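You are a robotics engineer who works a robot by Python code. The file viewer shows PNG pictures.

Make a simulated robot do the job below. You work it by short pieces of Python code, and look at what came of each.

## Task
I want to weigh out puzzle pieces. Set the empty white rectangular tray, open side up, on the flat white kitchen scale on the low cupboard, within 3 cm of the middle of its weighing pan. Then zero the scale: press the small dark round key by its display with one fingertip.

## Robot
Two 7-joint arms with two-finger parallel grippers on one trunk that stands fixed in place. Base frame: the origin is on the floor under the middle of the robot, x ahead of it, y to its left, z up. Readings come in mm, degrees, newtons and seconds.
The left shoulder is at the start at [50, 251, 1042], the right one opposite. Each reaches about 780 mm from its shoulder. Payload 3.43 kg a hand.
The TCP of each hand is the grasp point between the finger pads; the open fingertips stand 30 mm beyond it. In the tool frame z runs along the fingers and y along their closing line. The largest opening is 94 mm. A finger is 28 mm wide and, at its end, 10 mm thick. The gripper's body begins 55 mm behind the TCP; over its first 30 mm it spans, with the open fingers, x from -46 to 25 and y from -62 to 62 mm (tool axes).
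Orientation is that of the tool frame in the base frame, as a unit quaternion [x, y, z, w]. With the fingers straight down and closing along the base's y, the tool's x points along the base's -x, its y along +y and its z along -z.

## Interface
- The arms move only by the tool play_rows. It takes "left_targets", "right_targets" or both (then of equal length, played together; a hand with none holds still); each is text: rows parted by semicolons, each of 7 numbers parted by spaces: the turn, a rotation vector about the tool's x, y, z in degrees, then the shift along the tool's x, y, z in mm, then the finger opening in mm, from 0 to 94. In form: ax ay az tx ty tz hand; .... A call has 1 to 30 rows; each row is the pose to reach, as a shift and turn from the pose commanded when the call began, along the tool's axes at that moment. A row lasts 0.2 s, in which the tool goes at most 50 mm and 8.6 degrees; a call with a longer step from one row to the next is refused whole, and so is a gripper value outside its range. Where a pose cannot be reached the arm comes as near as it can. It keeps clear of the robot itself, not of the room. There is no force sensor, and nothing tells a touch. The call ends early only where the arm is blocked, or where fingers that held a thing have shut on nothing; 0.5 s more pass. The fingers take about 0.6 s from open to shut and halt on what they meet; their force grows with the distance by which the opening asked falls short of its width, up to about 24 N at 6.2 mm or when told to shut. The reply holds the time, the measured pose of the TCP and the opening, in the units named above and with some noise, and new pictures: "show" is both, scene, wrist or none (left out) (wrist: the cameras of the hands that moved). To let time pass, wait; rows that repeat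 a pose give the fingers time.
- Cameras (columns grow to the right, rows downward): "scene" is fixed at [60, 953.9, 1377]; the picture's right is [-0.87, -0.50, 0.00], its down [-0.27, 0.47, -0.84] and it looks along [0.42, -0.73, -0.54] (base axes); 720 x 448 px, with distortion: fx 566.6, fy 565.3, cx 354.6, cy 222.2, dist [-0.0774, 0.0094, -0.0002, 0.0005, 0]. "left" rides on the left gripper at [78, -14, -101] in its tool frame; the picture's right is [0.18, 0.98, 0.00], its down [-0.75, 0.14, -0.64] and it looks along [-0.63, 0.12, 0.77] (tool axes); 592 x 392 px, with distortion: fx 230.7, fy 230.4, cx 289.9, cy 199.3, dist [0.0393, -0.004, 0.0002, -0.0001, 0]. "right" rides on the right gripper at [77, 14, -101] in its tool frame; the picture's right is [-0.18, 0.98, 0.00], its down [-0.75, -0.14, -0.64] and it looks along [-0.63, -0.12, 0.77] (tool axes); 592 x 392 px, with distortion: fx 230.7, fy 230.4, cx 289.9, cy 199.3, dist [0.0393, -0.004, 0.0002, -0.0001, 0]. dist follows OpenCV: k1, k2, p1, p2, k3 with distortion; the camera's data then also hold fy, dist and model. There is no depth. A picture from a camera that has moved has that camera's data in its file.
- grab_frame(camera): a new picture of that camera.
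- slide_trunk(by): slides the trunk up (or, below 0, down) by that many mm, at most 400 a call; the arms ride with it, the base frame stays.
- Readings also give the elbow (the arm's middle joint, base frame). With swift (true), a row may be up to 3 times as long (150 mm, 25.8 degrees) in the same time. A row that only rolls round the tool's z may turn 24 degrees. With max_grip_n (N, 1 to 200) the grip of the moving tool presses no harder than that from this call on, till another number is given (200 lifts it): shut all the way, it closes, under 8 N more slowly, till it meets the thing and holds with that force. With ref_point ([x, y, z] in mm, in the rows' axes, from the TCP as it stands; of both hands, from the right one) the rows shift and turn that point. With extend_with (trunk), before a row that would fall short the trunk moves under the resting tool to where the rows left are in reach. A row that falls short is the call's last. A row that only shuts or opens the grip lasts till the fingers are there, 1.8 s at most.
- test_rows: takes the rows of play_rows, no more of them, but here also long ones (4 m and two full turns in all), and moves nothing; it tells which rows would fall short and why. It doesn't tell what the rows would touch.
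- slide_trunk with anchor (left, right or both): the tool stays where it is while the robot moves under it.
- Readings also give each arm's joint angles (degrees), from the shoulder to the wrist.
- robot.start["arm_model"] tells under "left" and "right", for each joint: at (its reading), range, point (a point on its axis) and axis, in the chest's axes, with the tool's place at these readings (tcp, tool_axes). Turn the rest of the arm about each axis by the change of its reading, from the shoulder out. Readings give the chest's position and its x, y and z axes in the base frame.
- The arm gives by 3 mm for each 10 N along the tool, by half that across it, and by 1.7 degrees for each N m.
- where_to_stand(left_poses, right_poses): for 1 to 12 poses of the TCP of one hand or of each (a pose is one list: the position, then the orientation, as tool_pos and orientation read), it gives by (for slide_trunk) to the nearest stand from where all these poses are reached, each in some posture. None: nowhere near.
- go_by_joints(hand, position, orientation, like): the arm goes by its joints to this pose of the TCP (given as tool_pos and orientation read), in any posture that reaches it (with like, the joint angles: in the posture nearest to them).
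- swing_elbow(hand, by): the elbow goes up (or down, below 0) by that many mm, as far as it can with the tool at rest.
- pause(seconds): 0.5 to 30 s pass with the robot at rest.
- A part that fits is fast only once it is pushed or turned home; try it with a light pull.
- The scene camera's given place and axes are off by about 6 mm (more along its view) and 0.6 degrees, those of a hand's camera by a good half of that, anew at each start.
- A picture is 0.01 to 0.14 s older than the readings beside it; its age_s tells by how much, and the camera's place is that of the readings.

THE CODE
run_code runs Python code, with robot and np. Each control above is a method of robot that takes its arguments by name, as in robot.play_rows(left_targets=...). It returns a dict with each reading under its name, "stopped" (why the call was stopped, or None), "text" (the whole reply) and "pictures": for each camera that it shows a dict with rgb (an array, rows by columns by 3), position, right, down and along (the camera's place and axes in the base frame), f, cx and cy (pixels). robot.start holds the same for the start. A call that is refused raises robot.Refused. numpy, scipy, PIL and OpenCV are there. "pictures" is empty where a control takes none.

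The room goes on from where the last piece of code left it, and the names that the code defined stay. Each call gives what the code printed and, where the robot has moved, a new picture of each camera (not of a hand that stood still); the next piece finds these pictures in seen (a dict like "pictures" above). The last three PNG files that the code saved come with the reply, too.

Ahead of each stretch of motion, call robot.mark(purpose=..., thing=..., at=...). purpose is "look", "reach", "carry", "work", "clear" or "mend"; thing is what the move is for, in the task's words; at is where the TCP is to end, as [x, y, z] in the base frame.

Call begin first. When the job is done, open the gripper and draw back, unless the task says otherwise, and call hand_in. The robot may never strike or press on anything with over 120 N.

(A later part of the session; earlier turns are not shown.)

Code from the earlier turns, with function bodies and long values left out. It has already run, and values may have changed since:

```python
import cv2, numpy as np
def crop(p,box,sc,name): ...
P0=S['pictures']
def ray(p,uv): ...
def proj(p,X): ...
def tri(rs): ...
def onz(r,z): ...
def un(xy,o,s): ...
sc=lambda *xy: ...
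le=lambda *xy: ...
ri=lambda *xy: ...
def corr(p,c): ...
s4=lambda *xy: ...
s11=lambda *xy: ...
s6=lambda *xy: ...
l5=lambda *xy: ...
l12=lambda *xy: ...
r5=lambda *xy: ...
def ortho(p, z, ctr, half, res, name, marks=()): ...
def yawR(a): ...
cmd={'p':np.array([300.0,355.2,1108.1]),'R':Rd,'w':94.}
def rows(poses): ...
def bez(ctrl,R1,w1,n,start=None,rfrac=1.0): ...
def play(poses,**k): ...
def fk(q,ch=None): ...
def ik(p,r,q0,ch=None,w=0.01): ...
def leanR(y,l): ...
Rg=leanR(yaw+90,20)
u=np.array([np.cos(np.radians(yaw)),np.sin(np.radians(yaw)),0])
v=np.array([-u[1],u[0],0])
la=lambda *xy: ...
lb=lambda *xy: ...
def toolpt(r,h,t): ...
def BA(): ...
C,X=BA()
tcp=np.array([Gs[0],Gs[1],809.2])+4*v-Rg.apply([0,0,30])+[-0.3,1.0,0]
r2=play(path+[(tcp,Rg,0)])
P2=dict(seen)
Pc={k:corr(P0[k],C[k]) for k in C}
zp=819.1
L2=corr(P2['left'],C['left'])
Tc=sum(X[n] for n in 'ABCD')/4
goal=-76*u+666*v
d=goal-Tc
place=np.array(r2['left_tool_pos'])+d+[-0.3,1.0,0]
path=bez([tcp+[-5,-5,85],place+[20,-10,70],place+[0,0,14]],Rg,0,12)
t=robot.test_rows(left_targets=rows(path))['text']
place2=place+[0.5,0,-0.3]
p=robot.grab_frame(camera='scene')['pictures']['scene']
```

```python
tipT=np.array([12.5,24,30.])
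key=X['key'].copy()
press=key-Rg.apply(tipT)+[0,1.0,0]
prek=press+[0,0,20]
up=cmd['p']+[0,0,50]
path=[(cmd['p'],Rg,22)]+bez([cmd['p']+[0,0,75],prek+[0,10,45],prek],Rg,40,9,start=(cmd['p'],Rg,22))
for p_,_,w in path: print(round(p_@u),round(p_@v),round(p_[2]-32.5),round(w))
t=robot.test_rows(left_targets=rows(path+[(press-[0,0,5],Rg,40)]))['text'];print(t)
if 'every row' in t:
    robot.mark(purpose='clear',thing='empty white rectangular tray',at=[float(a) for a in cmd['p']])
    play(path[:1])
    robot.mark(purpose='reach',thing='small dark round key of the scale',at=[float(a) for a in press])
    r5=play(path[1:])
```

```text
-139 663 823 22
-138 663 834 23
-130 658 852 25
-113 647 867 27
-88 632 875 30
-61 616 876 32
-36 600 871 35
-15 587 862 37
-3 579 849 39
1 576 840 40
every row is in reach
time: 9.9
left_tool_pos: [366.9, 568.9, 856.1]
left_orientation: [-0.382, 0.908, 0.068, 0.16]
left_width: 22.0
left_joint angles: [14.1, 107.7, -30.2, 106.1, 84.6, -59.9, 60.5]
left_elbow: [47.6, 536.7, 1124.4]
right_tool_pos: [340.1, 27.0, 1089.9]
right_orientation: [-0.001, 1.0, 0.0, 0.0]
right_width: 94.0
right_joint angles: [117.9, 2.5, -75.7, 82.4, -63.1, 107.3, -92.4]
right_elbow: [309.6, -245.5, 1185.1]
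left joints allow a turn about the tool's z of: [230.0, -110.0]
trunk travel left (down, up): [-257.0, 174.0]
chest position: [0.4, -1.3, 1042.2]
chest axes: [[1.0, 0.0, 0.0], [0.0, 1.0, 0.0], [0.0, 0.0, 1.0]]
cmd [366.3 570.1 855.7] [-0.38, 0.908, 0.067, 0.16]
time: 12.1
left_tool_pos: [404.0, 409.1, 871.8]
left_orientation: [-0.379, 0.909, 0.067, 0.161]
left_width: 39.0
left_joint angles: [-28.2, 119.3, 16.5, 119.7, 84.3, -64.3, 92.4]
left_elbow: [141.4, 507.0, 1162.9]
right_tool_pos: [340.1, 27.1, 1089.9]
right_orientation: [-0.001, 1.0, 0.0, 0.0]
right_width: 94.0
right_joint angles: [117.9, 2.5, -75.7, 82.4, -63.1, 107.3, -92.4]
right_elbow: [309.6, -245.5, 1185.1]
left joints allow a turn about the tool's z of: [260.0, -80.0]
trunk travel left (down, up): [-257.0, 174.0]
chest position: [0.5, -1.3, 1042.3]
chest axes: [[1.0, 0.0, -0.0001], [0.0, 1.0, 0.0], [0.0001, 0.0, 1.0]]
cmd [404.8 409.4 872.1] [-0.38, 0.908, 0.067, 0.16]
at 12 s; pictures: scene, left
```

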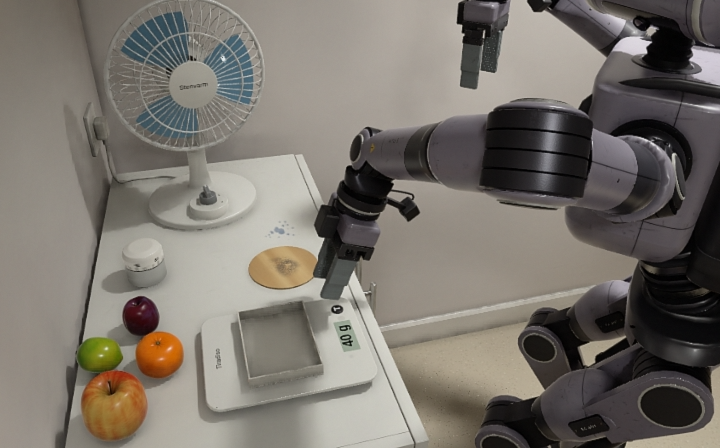

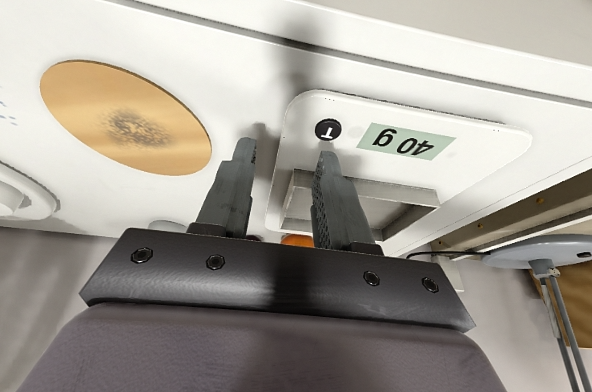

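```python
P5=dict(seen)
L5=corr(P5['left'],C['left'])
for n in ['key','d1','d2','d3','d4']: print(n,(proj(L5,X[n])-[280,90]+.5)*6-.5)
print('tip',toolpt(r5,'left',tipT),(proj(L5,toolpt(r5,'left',tipT))-[280,90]+.5)*6-.5)
crop(P5['left'],(280,90,480,200),6,'a.png')
crop(P5['scene'],(190,285,390,425),6,'b.png')
```

```text
key [[289.2 241.5]]
d1 [[461.8 349.1]]
d2 [[561.6 198.3]]
d3 [[1077.9  294.9]]
d4 [[921.2 427.9]]
tip [385.9 425.  839.3] [[301.5 380.4]]
at 12 s; pictures: a.png, b.png
```

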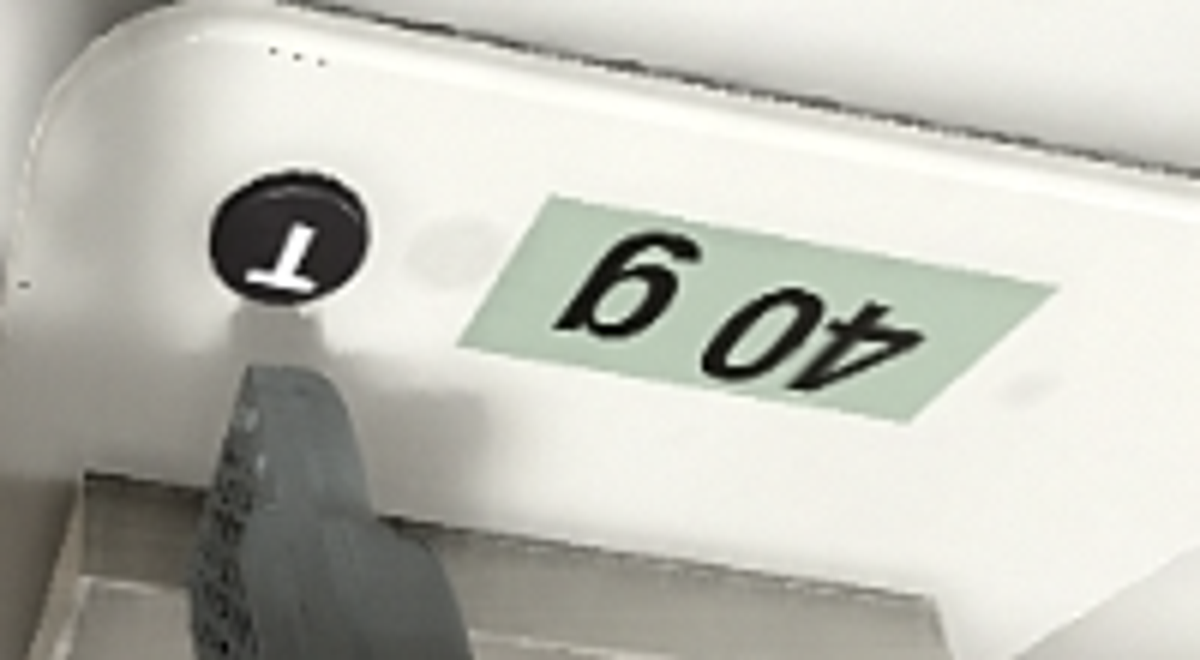

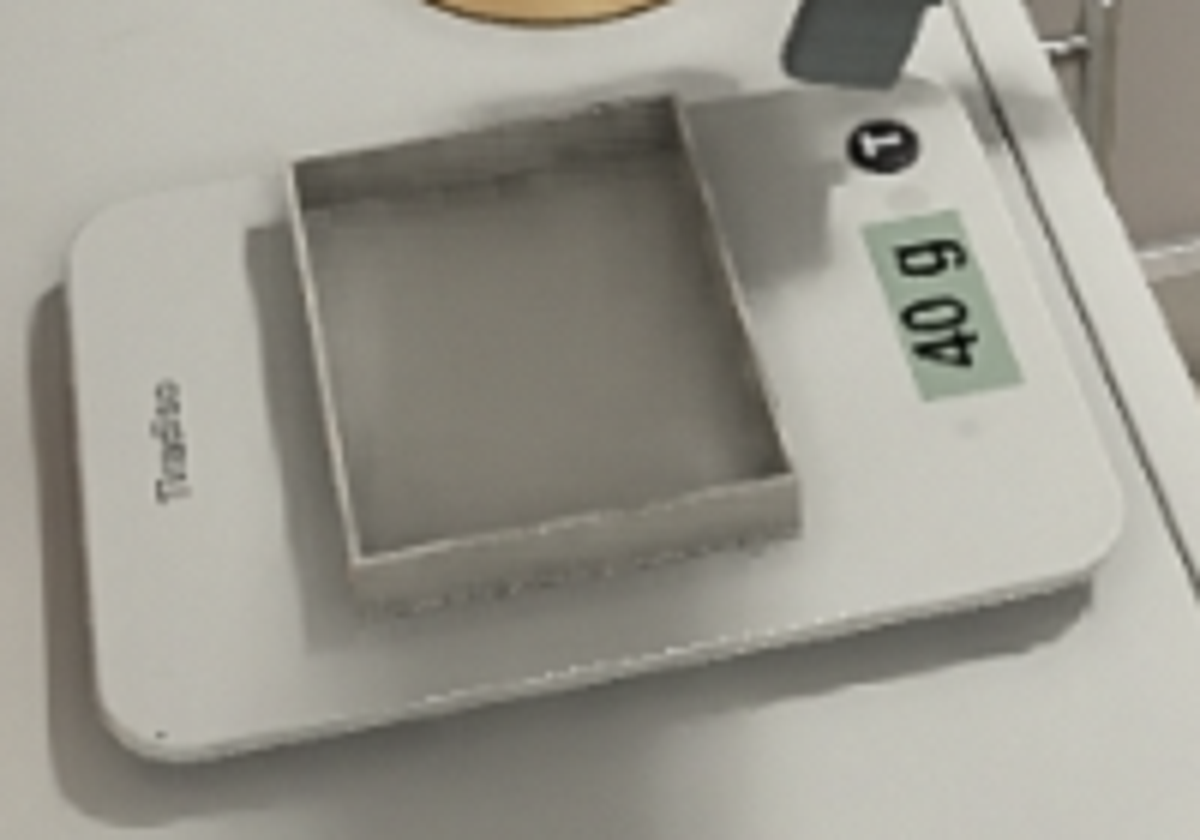

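```python
Sc=corr(P5['scene'],C['scene'])
kt,e_=tri([ray(L5,un((288,249),(280,90),6)),ray(Sc,un((884,144),(190,285),6))]);print(kt,e_)
tgt=np.array([kt[0],kt[1],kt[2]-3.0])-1.0*v
pp=cmd['p']+tgt-toolpt(r5,'left',[12.5,23.3,30]);print(tgt,pp)
assert 816<tgt[2]<819.5
robot.mark(purpose='work',thing='small dark round key of the scale',at=[float(a) for a in pp])
r6=play([(pp+[0,0,13],Rg,40),(pp+[0,0,6],Rg,40),(pp+[0,0,2.5],Rg,40),(pp,Rg,40)],show='both')
print(toolpt(r6,'left',tipT))
crop(r6['pictures']['left'],(280,90,520,220),5,'a.png')
crop(r6['pictures']['scene'],(290,275,390,365),10,'b.png')
```

```text
[386.7 424.3 820.4] [0.2, 0.2]
[386.  423.6 817.4] [404.3 408.5 850.2]
time: 13.2
left_tool_pos: [404.0, 409.0, 851.9]
left_orientation: [-0.379, 0.909, 0.066, 0.161]
left_width: 38.7
left_joint angles: [-31.7, 119.4, 16.0, 119.9, 81.1, -61.7, 94.7]
left_elbow: [143.0, 508.3, 1160.1]
right_tool_pos: [340.0, 26.9, 1089.9]
right_orientation: [-0.001, 1.0, 0.001, 0.0]
right_width: 94.0
right_joint angles: [117.9, 2.5, -75.7, 82.4, -63.1, 107.2, -92.4]
right_elbow: [309.6, -245.5, 1185.1]
left joints allow a turn about the tool's z of: [260.0, -80.0]
trunk travel left (down, up): [-257.0, 174.0]
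chest position: [0.3, -1.5, 1042.3]
chest axes: [[1.0, 0.0, 0.0001], [0.0, 1.0, 0.0002], [-0.0001, -0.0002, 1.0]]
cmd [404.3 408.5 850.2] [-0.38, 0.908, 0.067, 0.16]
[386.  424.8 819.4]
at 13 s; pictures: scene, left, a.png, b.png
```

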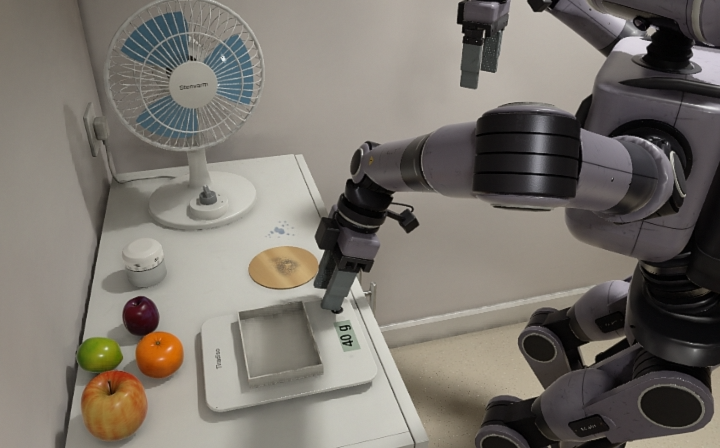

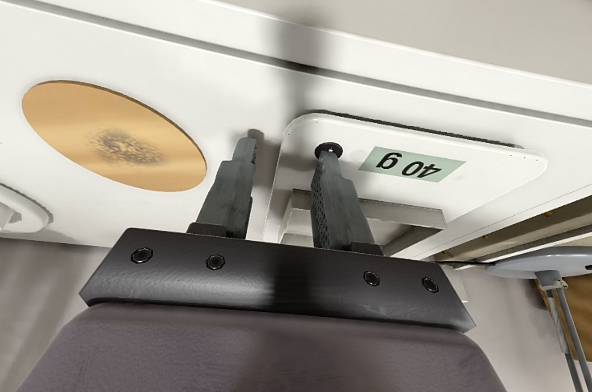

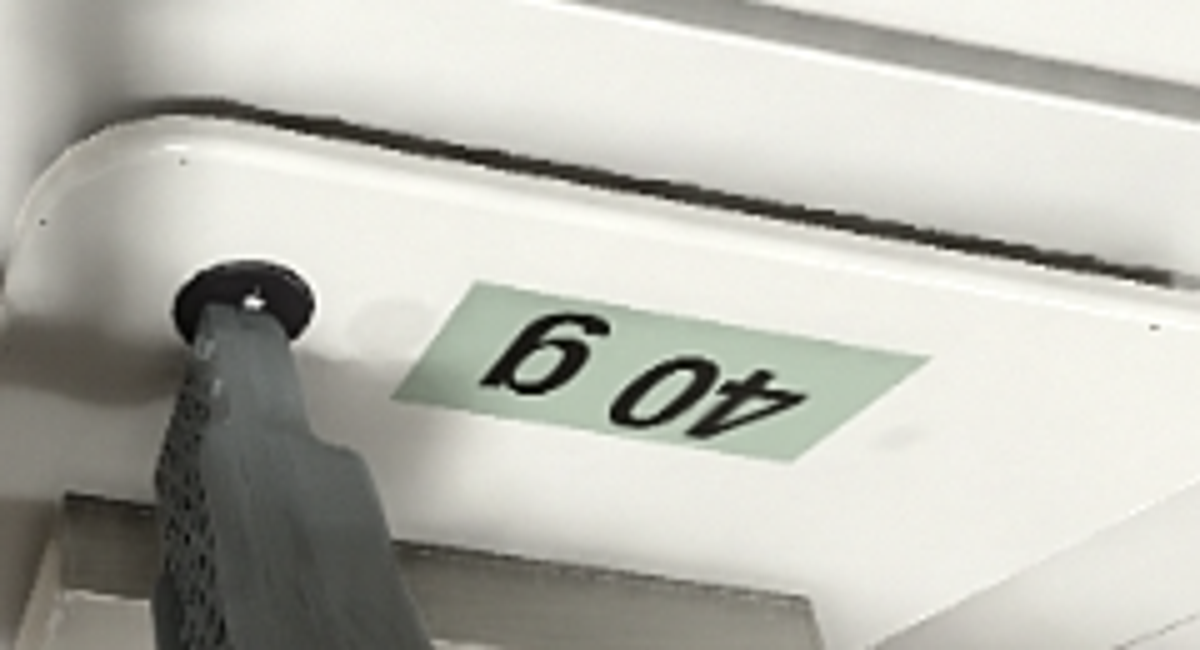

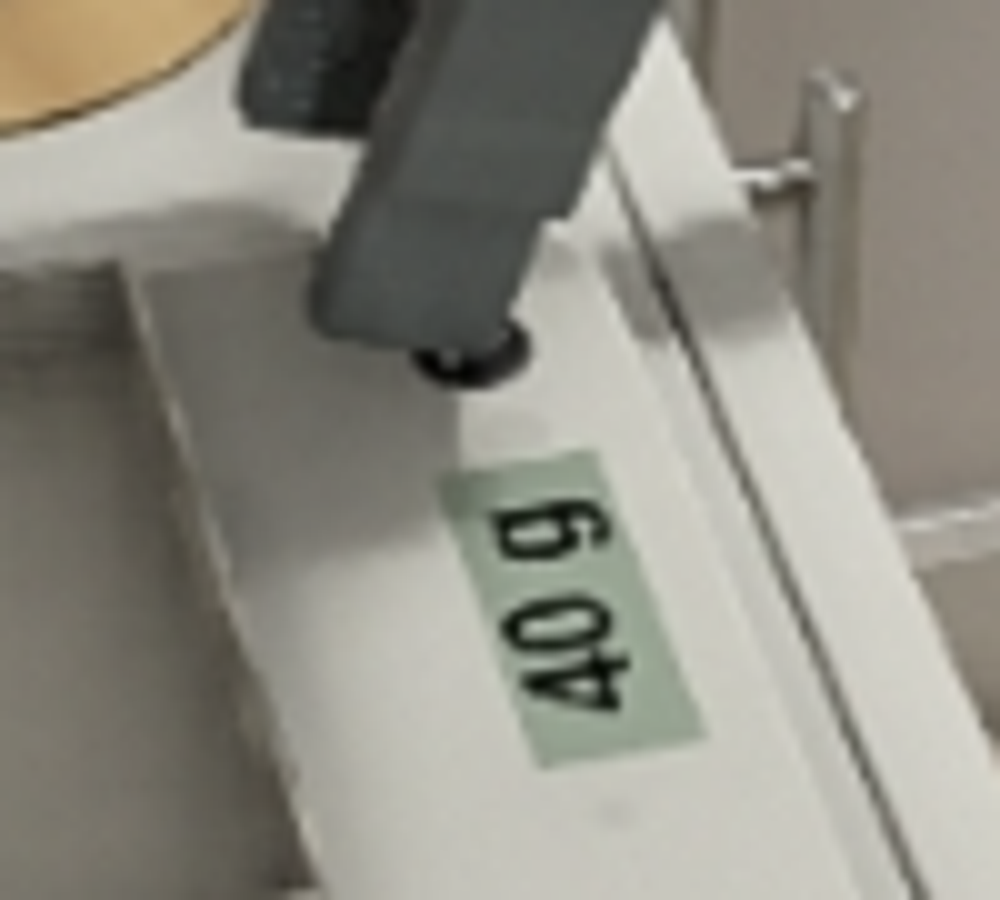

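```python
g=robot.grab_frame(camera='left');p=g['pictures']['left'];print(g.get('left_tool_pos'))
crop(p,(305,130,475,195),7,'a.png')
ortho(corr(p,C['left']),819.1,(386.7,424.3),20,0.07,'b.png',[(386.7,424.3)])
ortho(L5,819.1,(386.7,424.3),20,0.07,'c.png',[(386.7,424.3)])
```

```text
None
at 13 s; pictures: a.png, b.png, c.png
```

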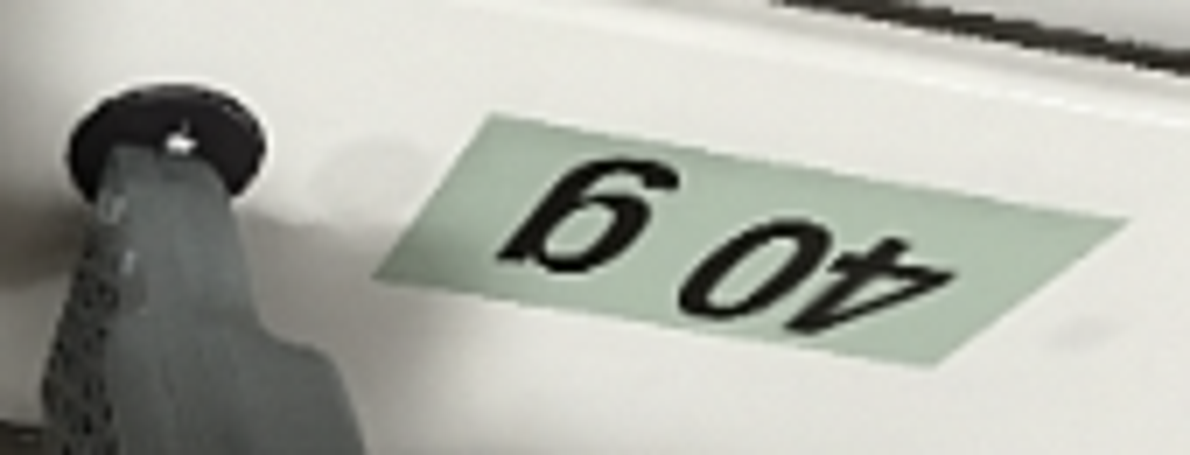

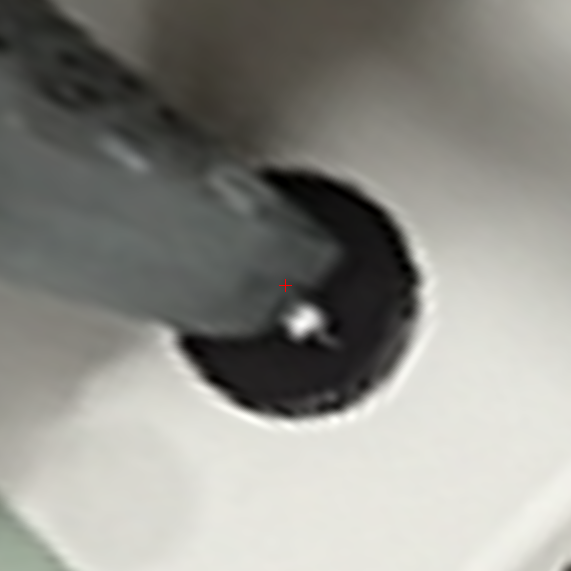

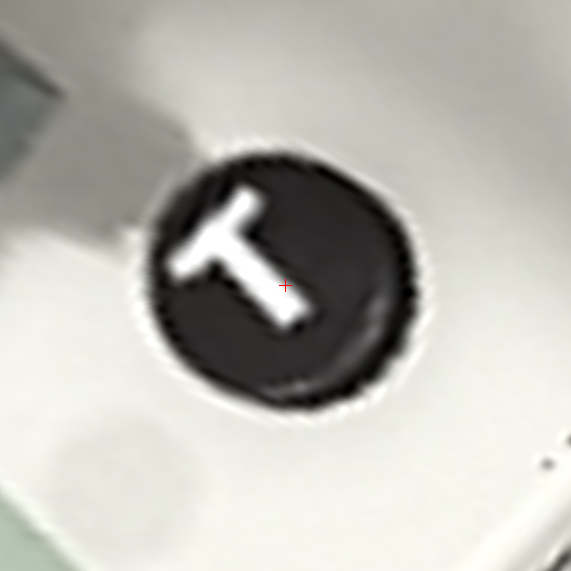

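```python
end=pp+[0,0,105]-30*v
path=bez([pp+[0,0,55],end],Rg,94,6)
path[0]=(path[0][0],Rg,40)
robot.mark(purpose='clear',thing='small dark round key of the scale',at=[float(a) for a in end])
r7=play(path)
p=robot.grab_frame(camera='scene')['pictures']['scene']
crop(p,(190,285,390,425),6,'a.png')
cs=np.array([onz(ray(Sc,un(xy,(190,285),6)),836.5) for xy in [(288,162),(676,93),(795,473),(355,563)]])
c=cs.mean(0);print('tray',c,'offset from pan middle',c@u+76,c@v-657.5)
```

```text
time: 14.8
left_tool_pos: [384.3, 386.1, 957.2]
left_orientation: [-0.378, 0.909, 0.069, 0.162]
left_width: 93.8
left_joint angles: [-14.2, 120.8, 19.8, 122.8, 96.3, -75.9, 89.0]
left_elbow: [107.4, 502.6, 1190.4]
right_tool_pos: [340.0, 27.1, 1089.9]
right_orientation: [-0.001, 1.0, 0.0, 0.0]
right_width: 94.0
right_joint angles: [117.9, 2.5, -75.7, 82.4, -63.1, 107.3, -92.4]
right_elbow: [309.6, -245.5, 1185.1]
left joints allow a turn about the tool's z of: [260.0, -80.0]
trunk travel left (down, up): [-257.0, 174.0]
chest position: [0.3, -1.3, 1042.3]
chest axes: [[1.0, 0.0, 0.0001], [0.0, 1.0, 0.0], [-0.0001, 0.0, 1.0]]
cmd [383.3 387.1 955.2] [-0.38, 0.908, 0.067, 0.16]
tray [416.4 527.4 836.5] offset from pan middle 2.6574087926845635 10.482055448293181
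at 15 s; pictures: scene, left, a.png
```

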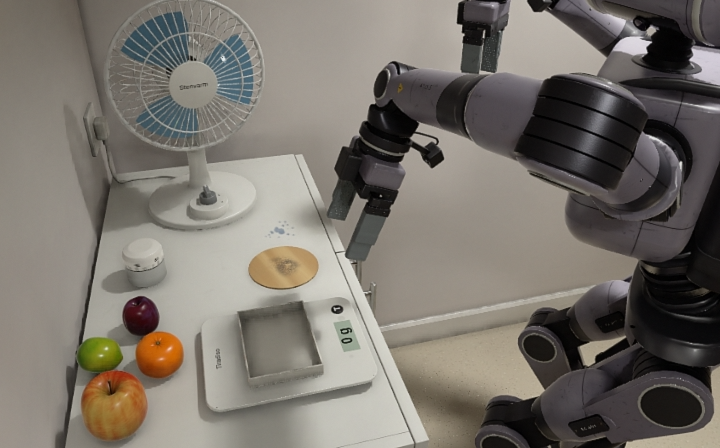

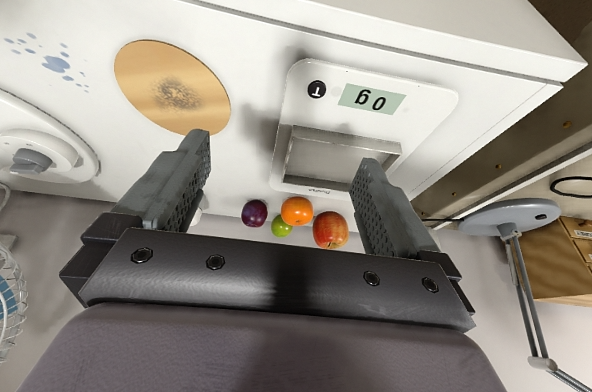

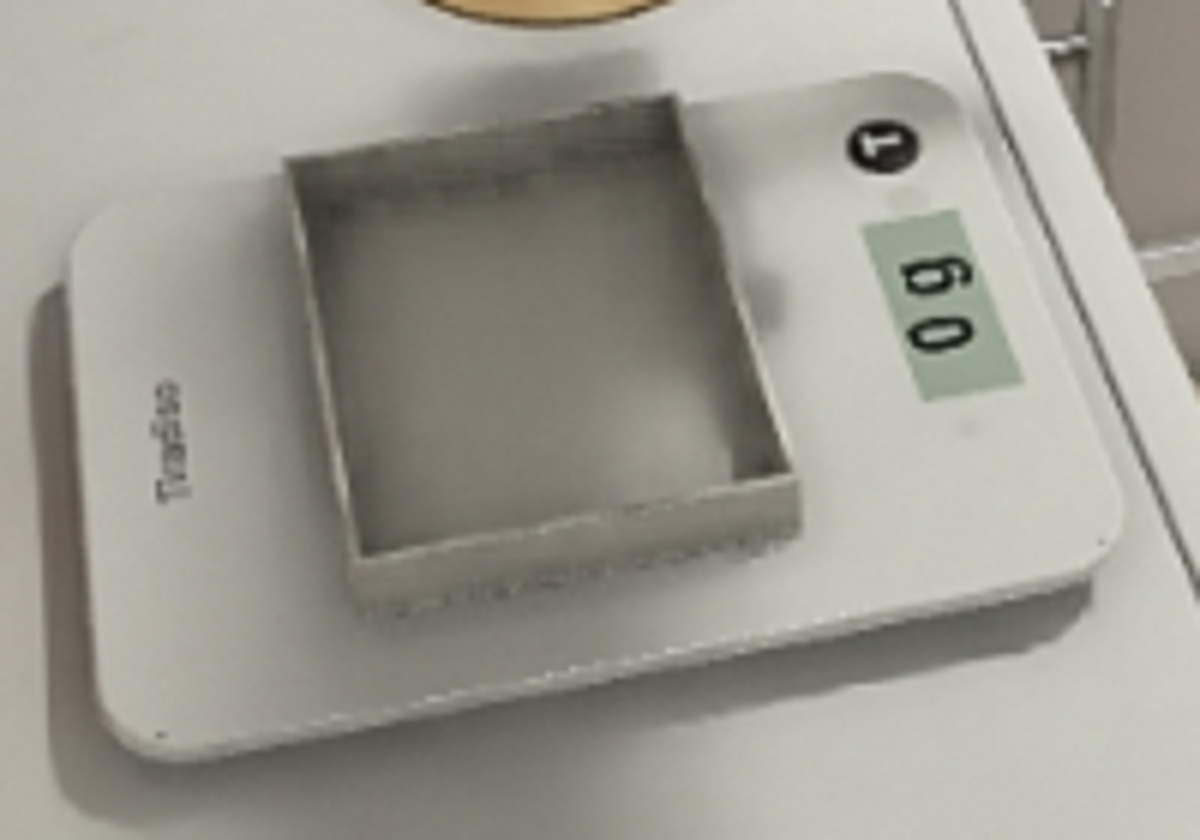

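Request:
hand_in()

```text
Handed in.
```

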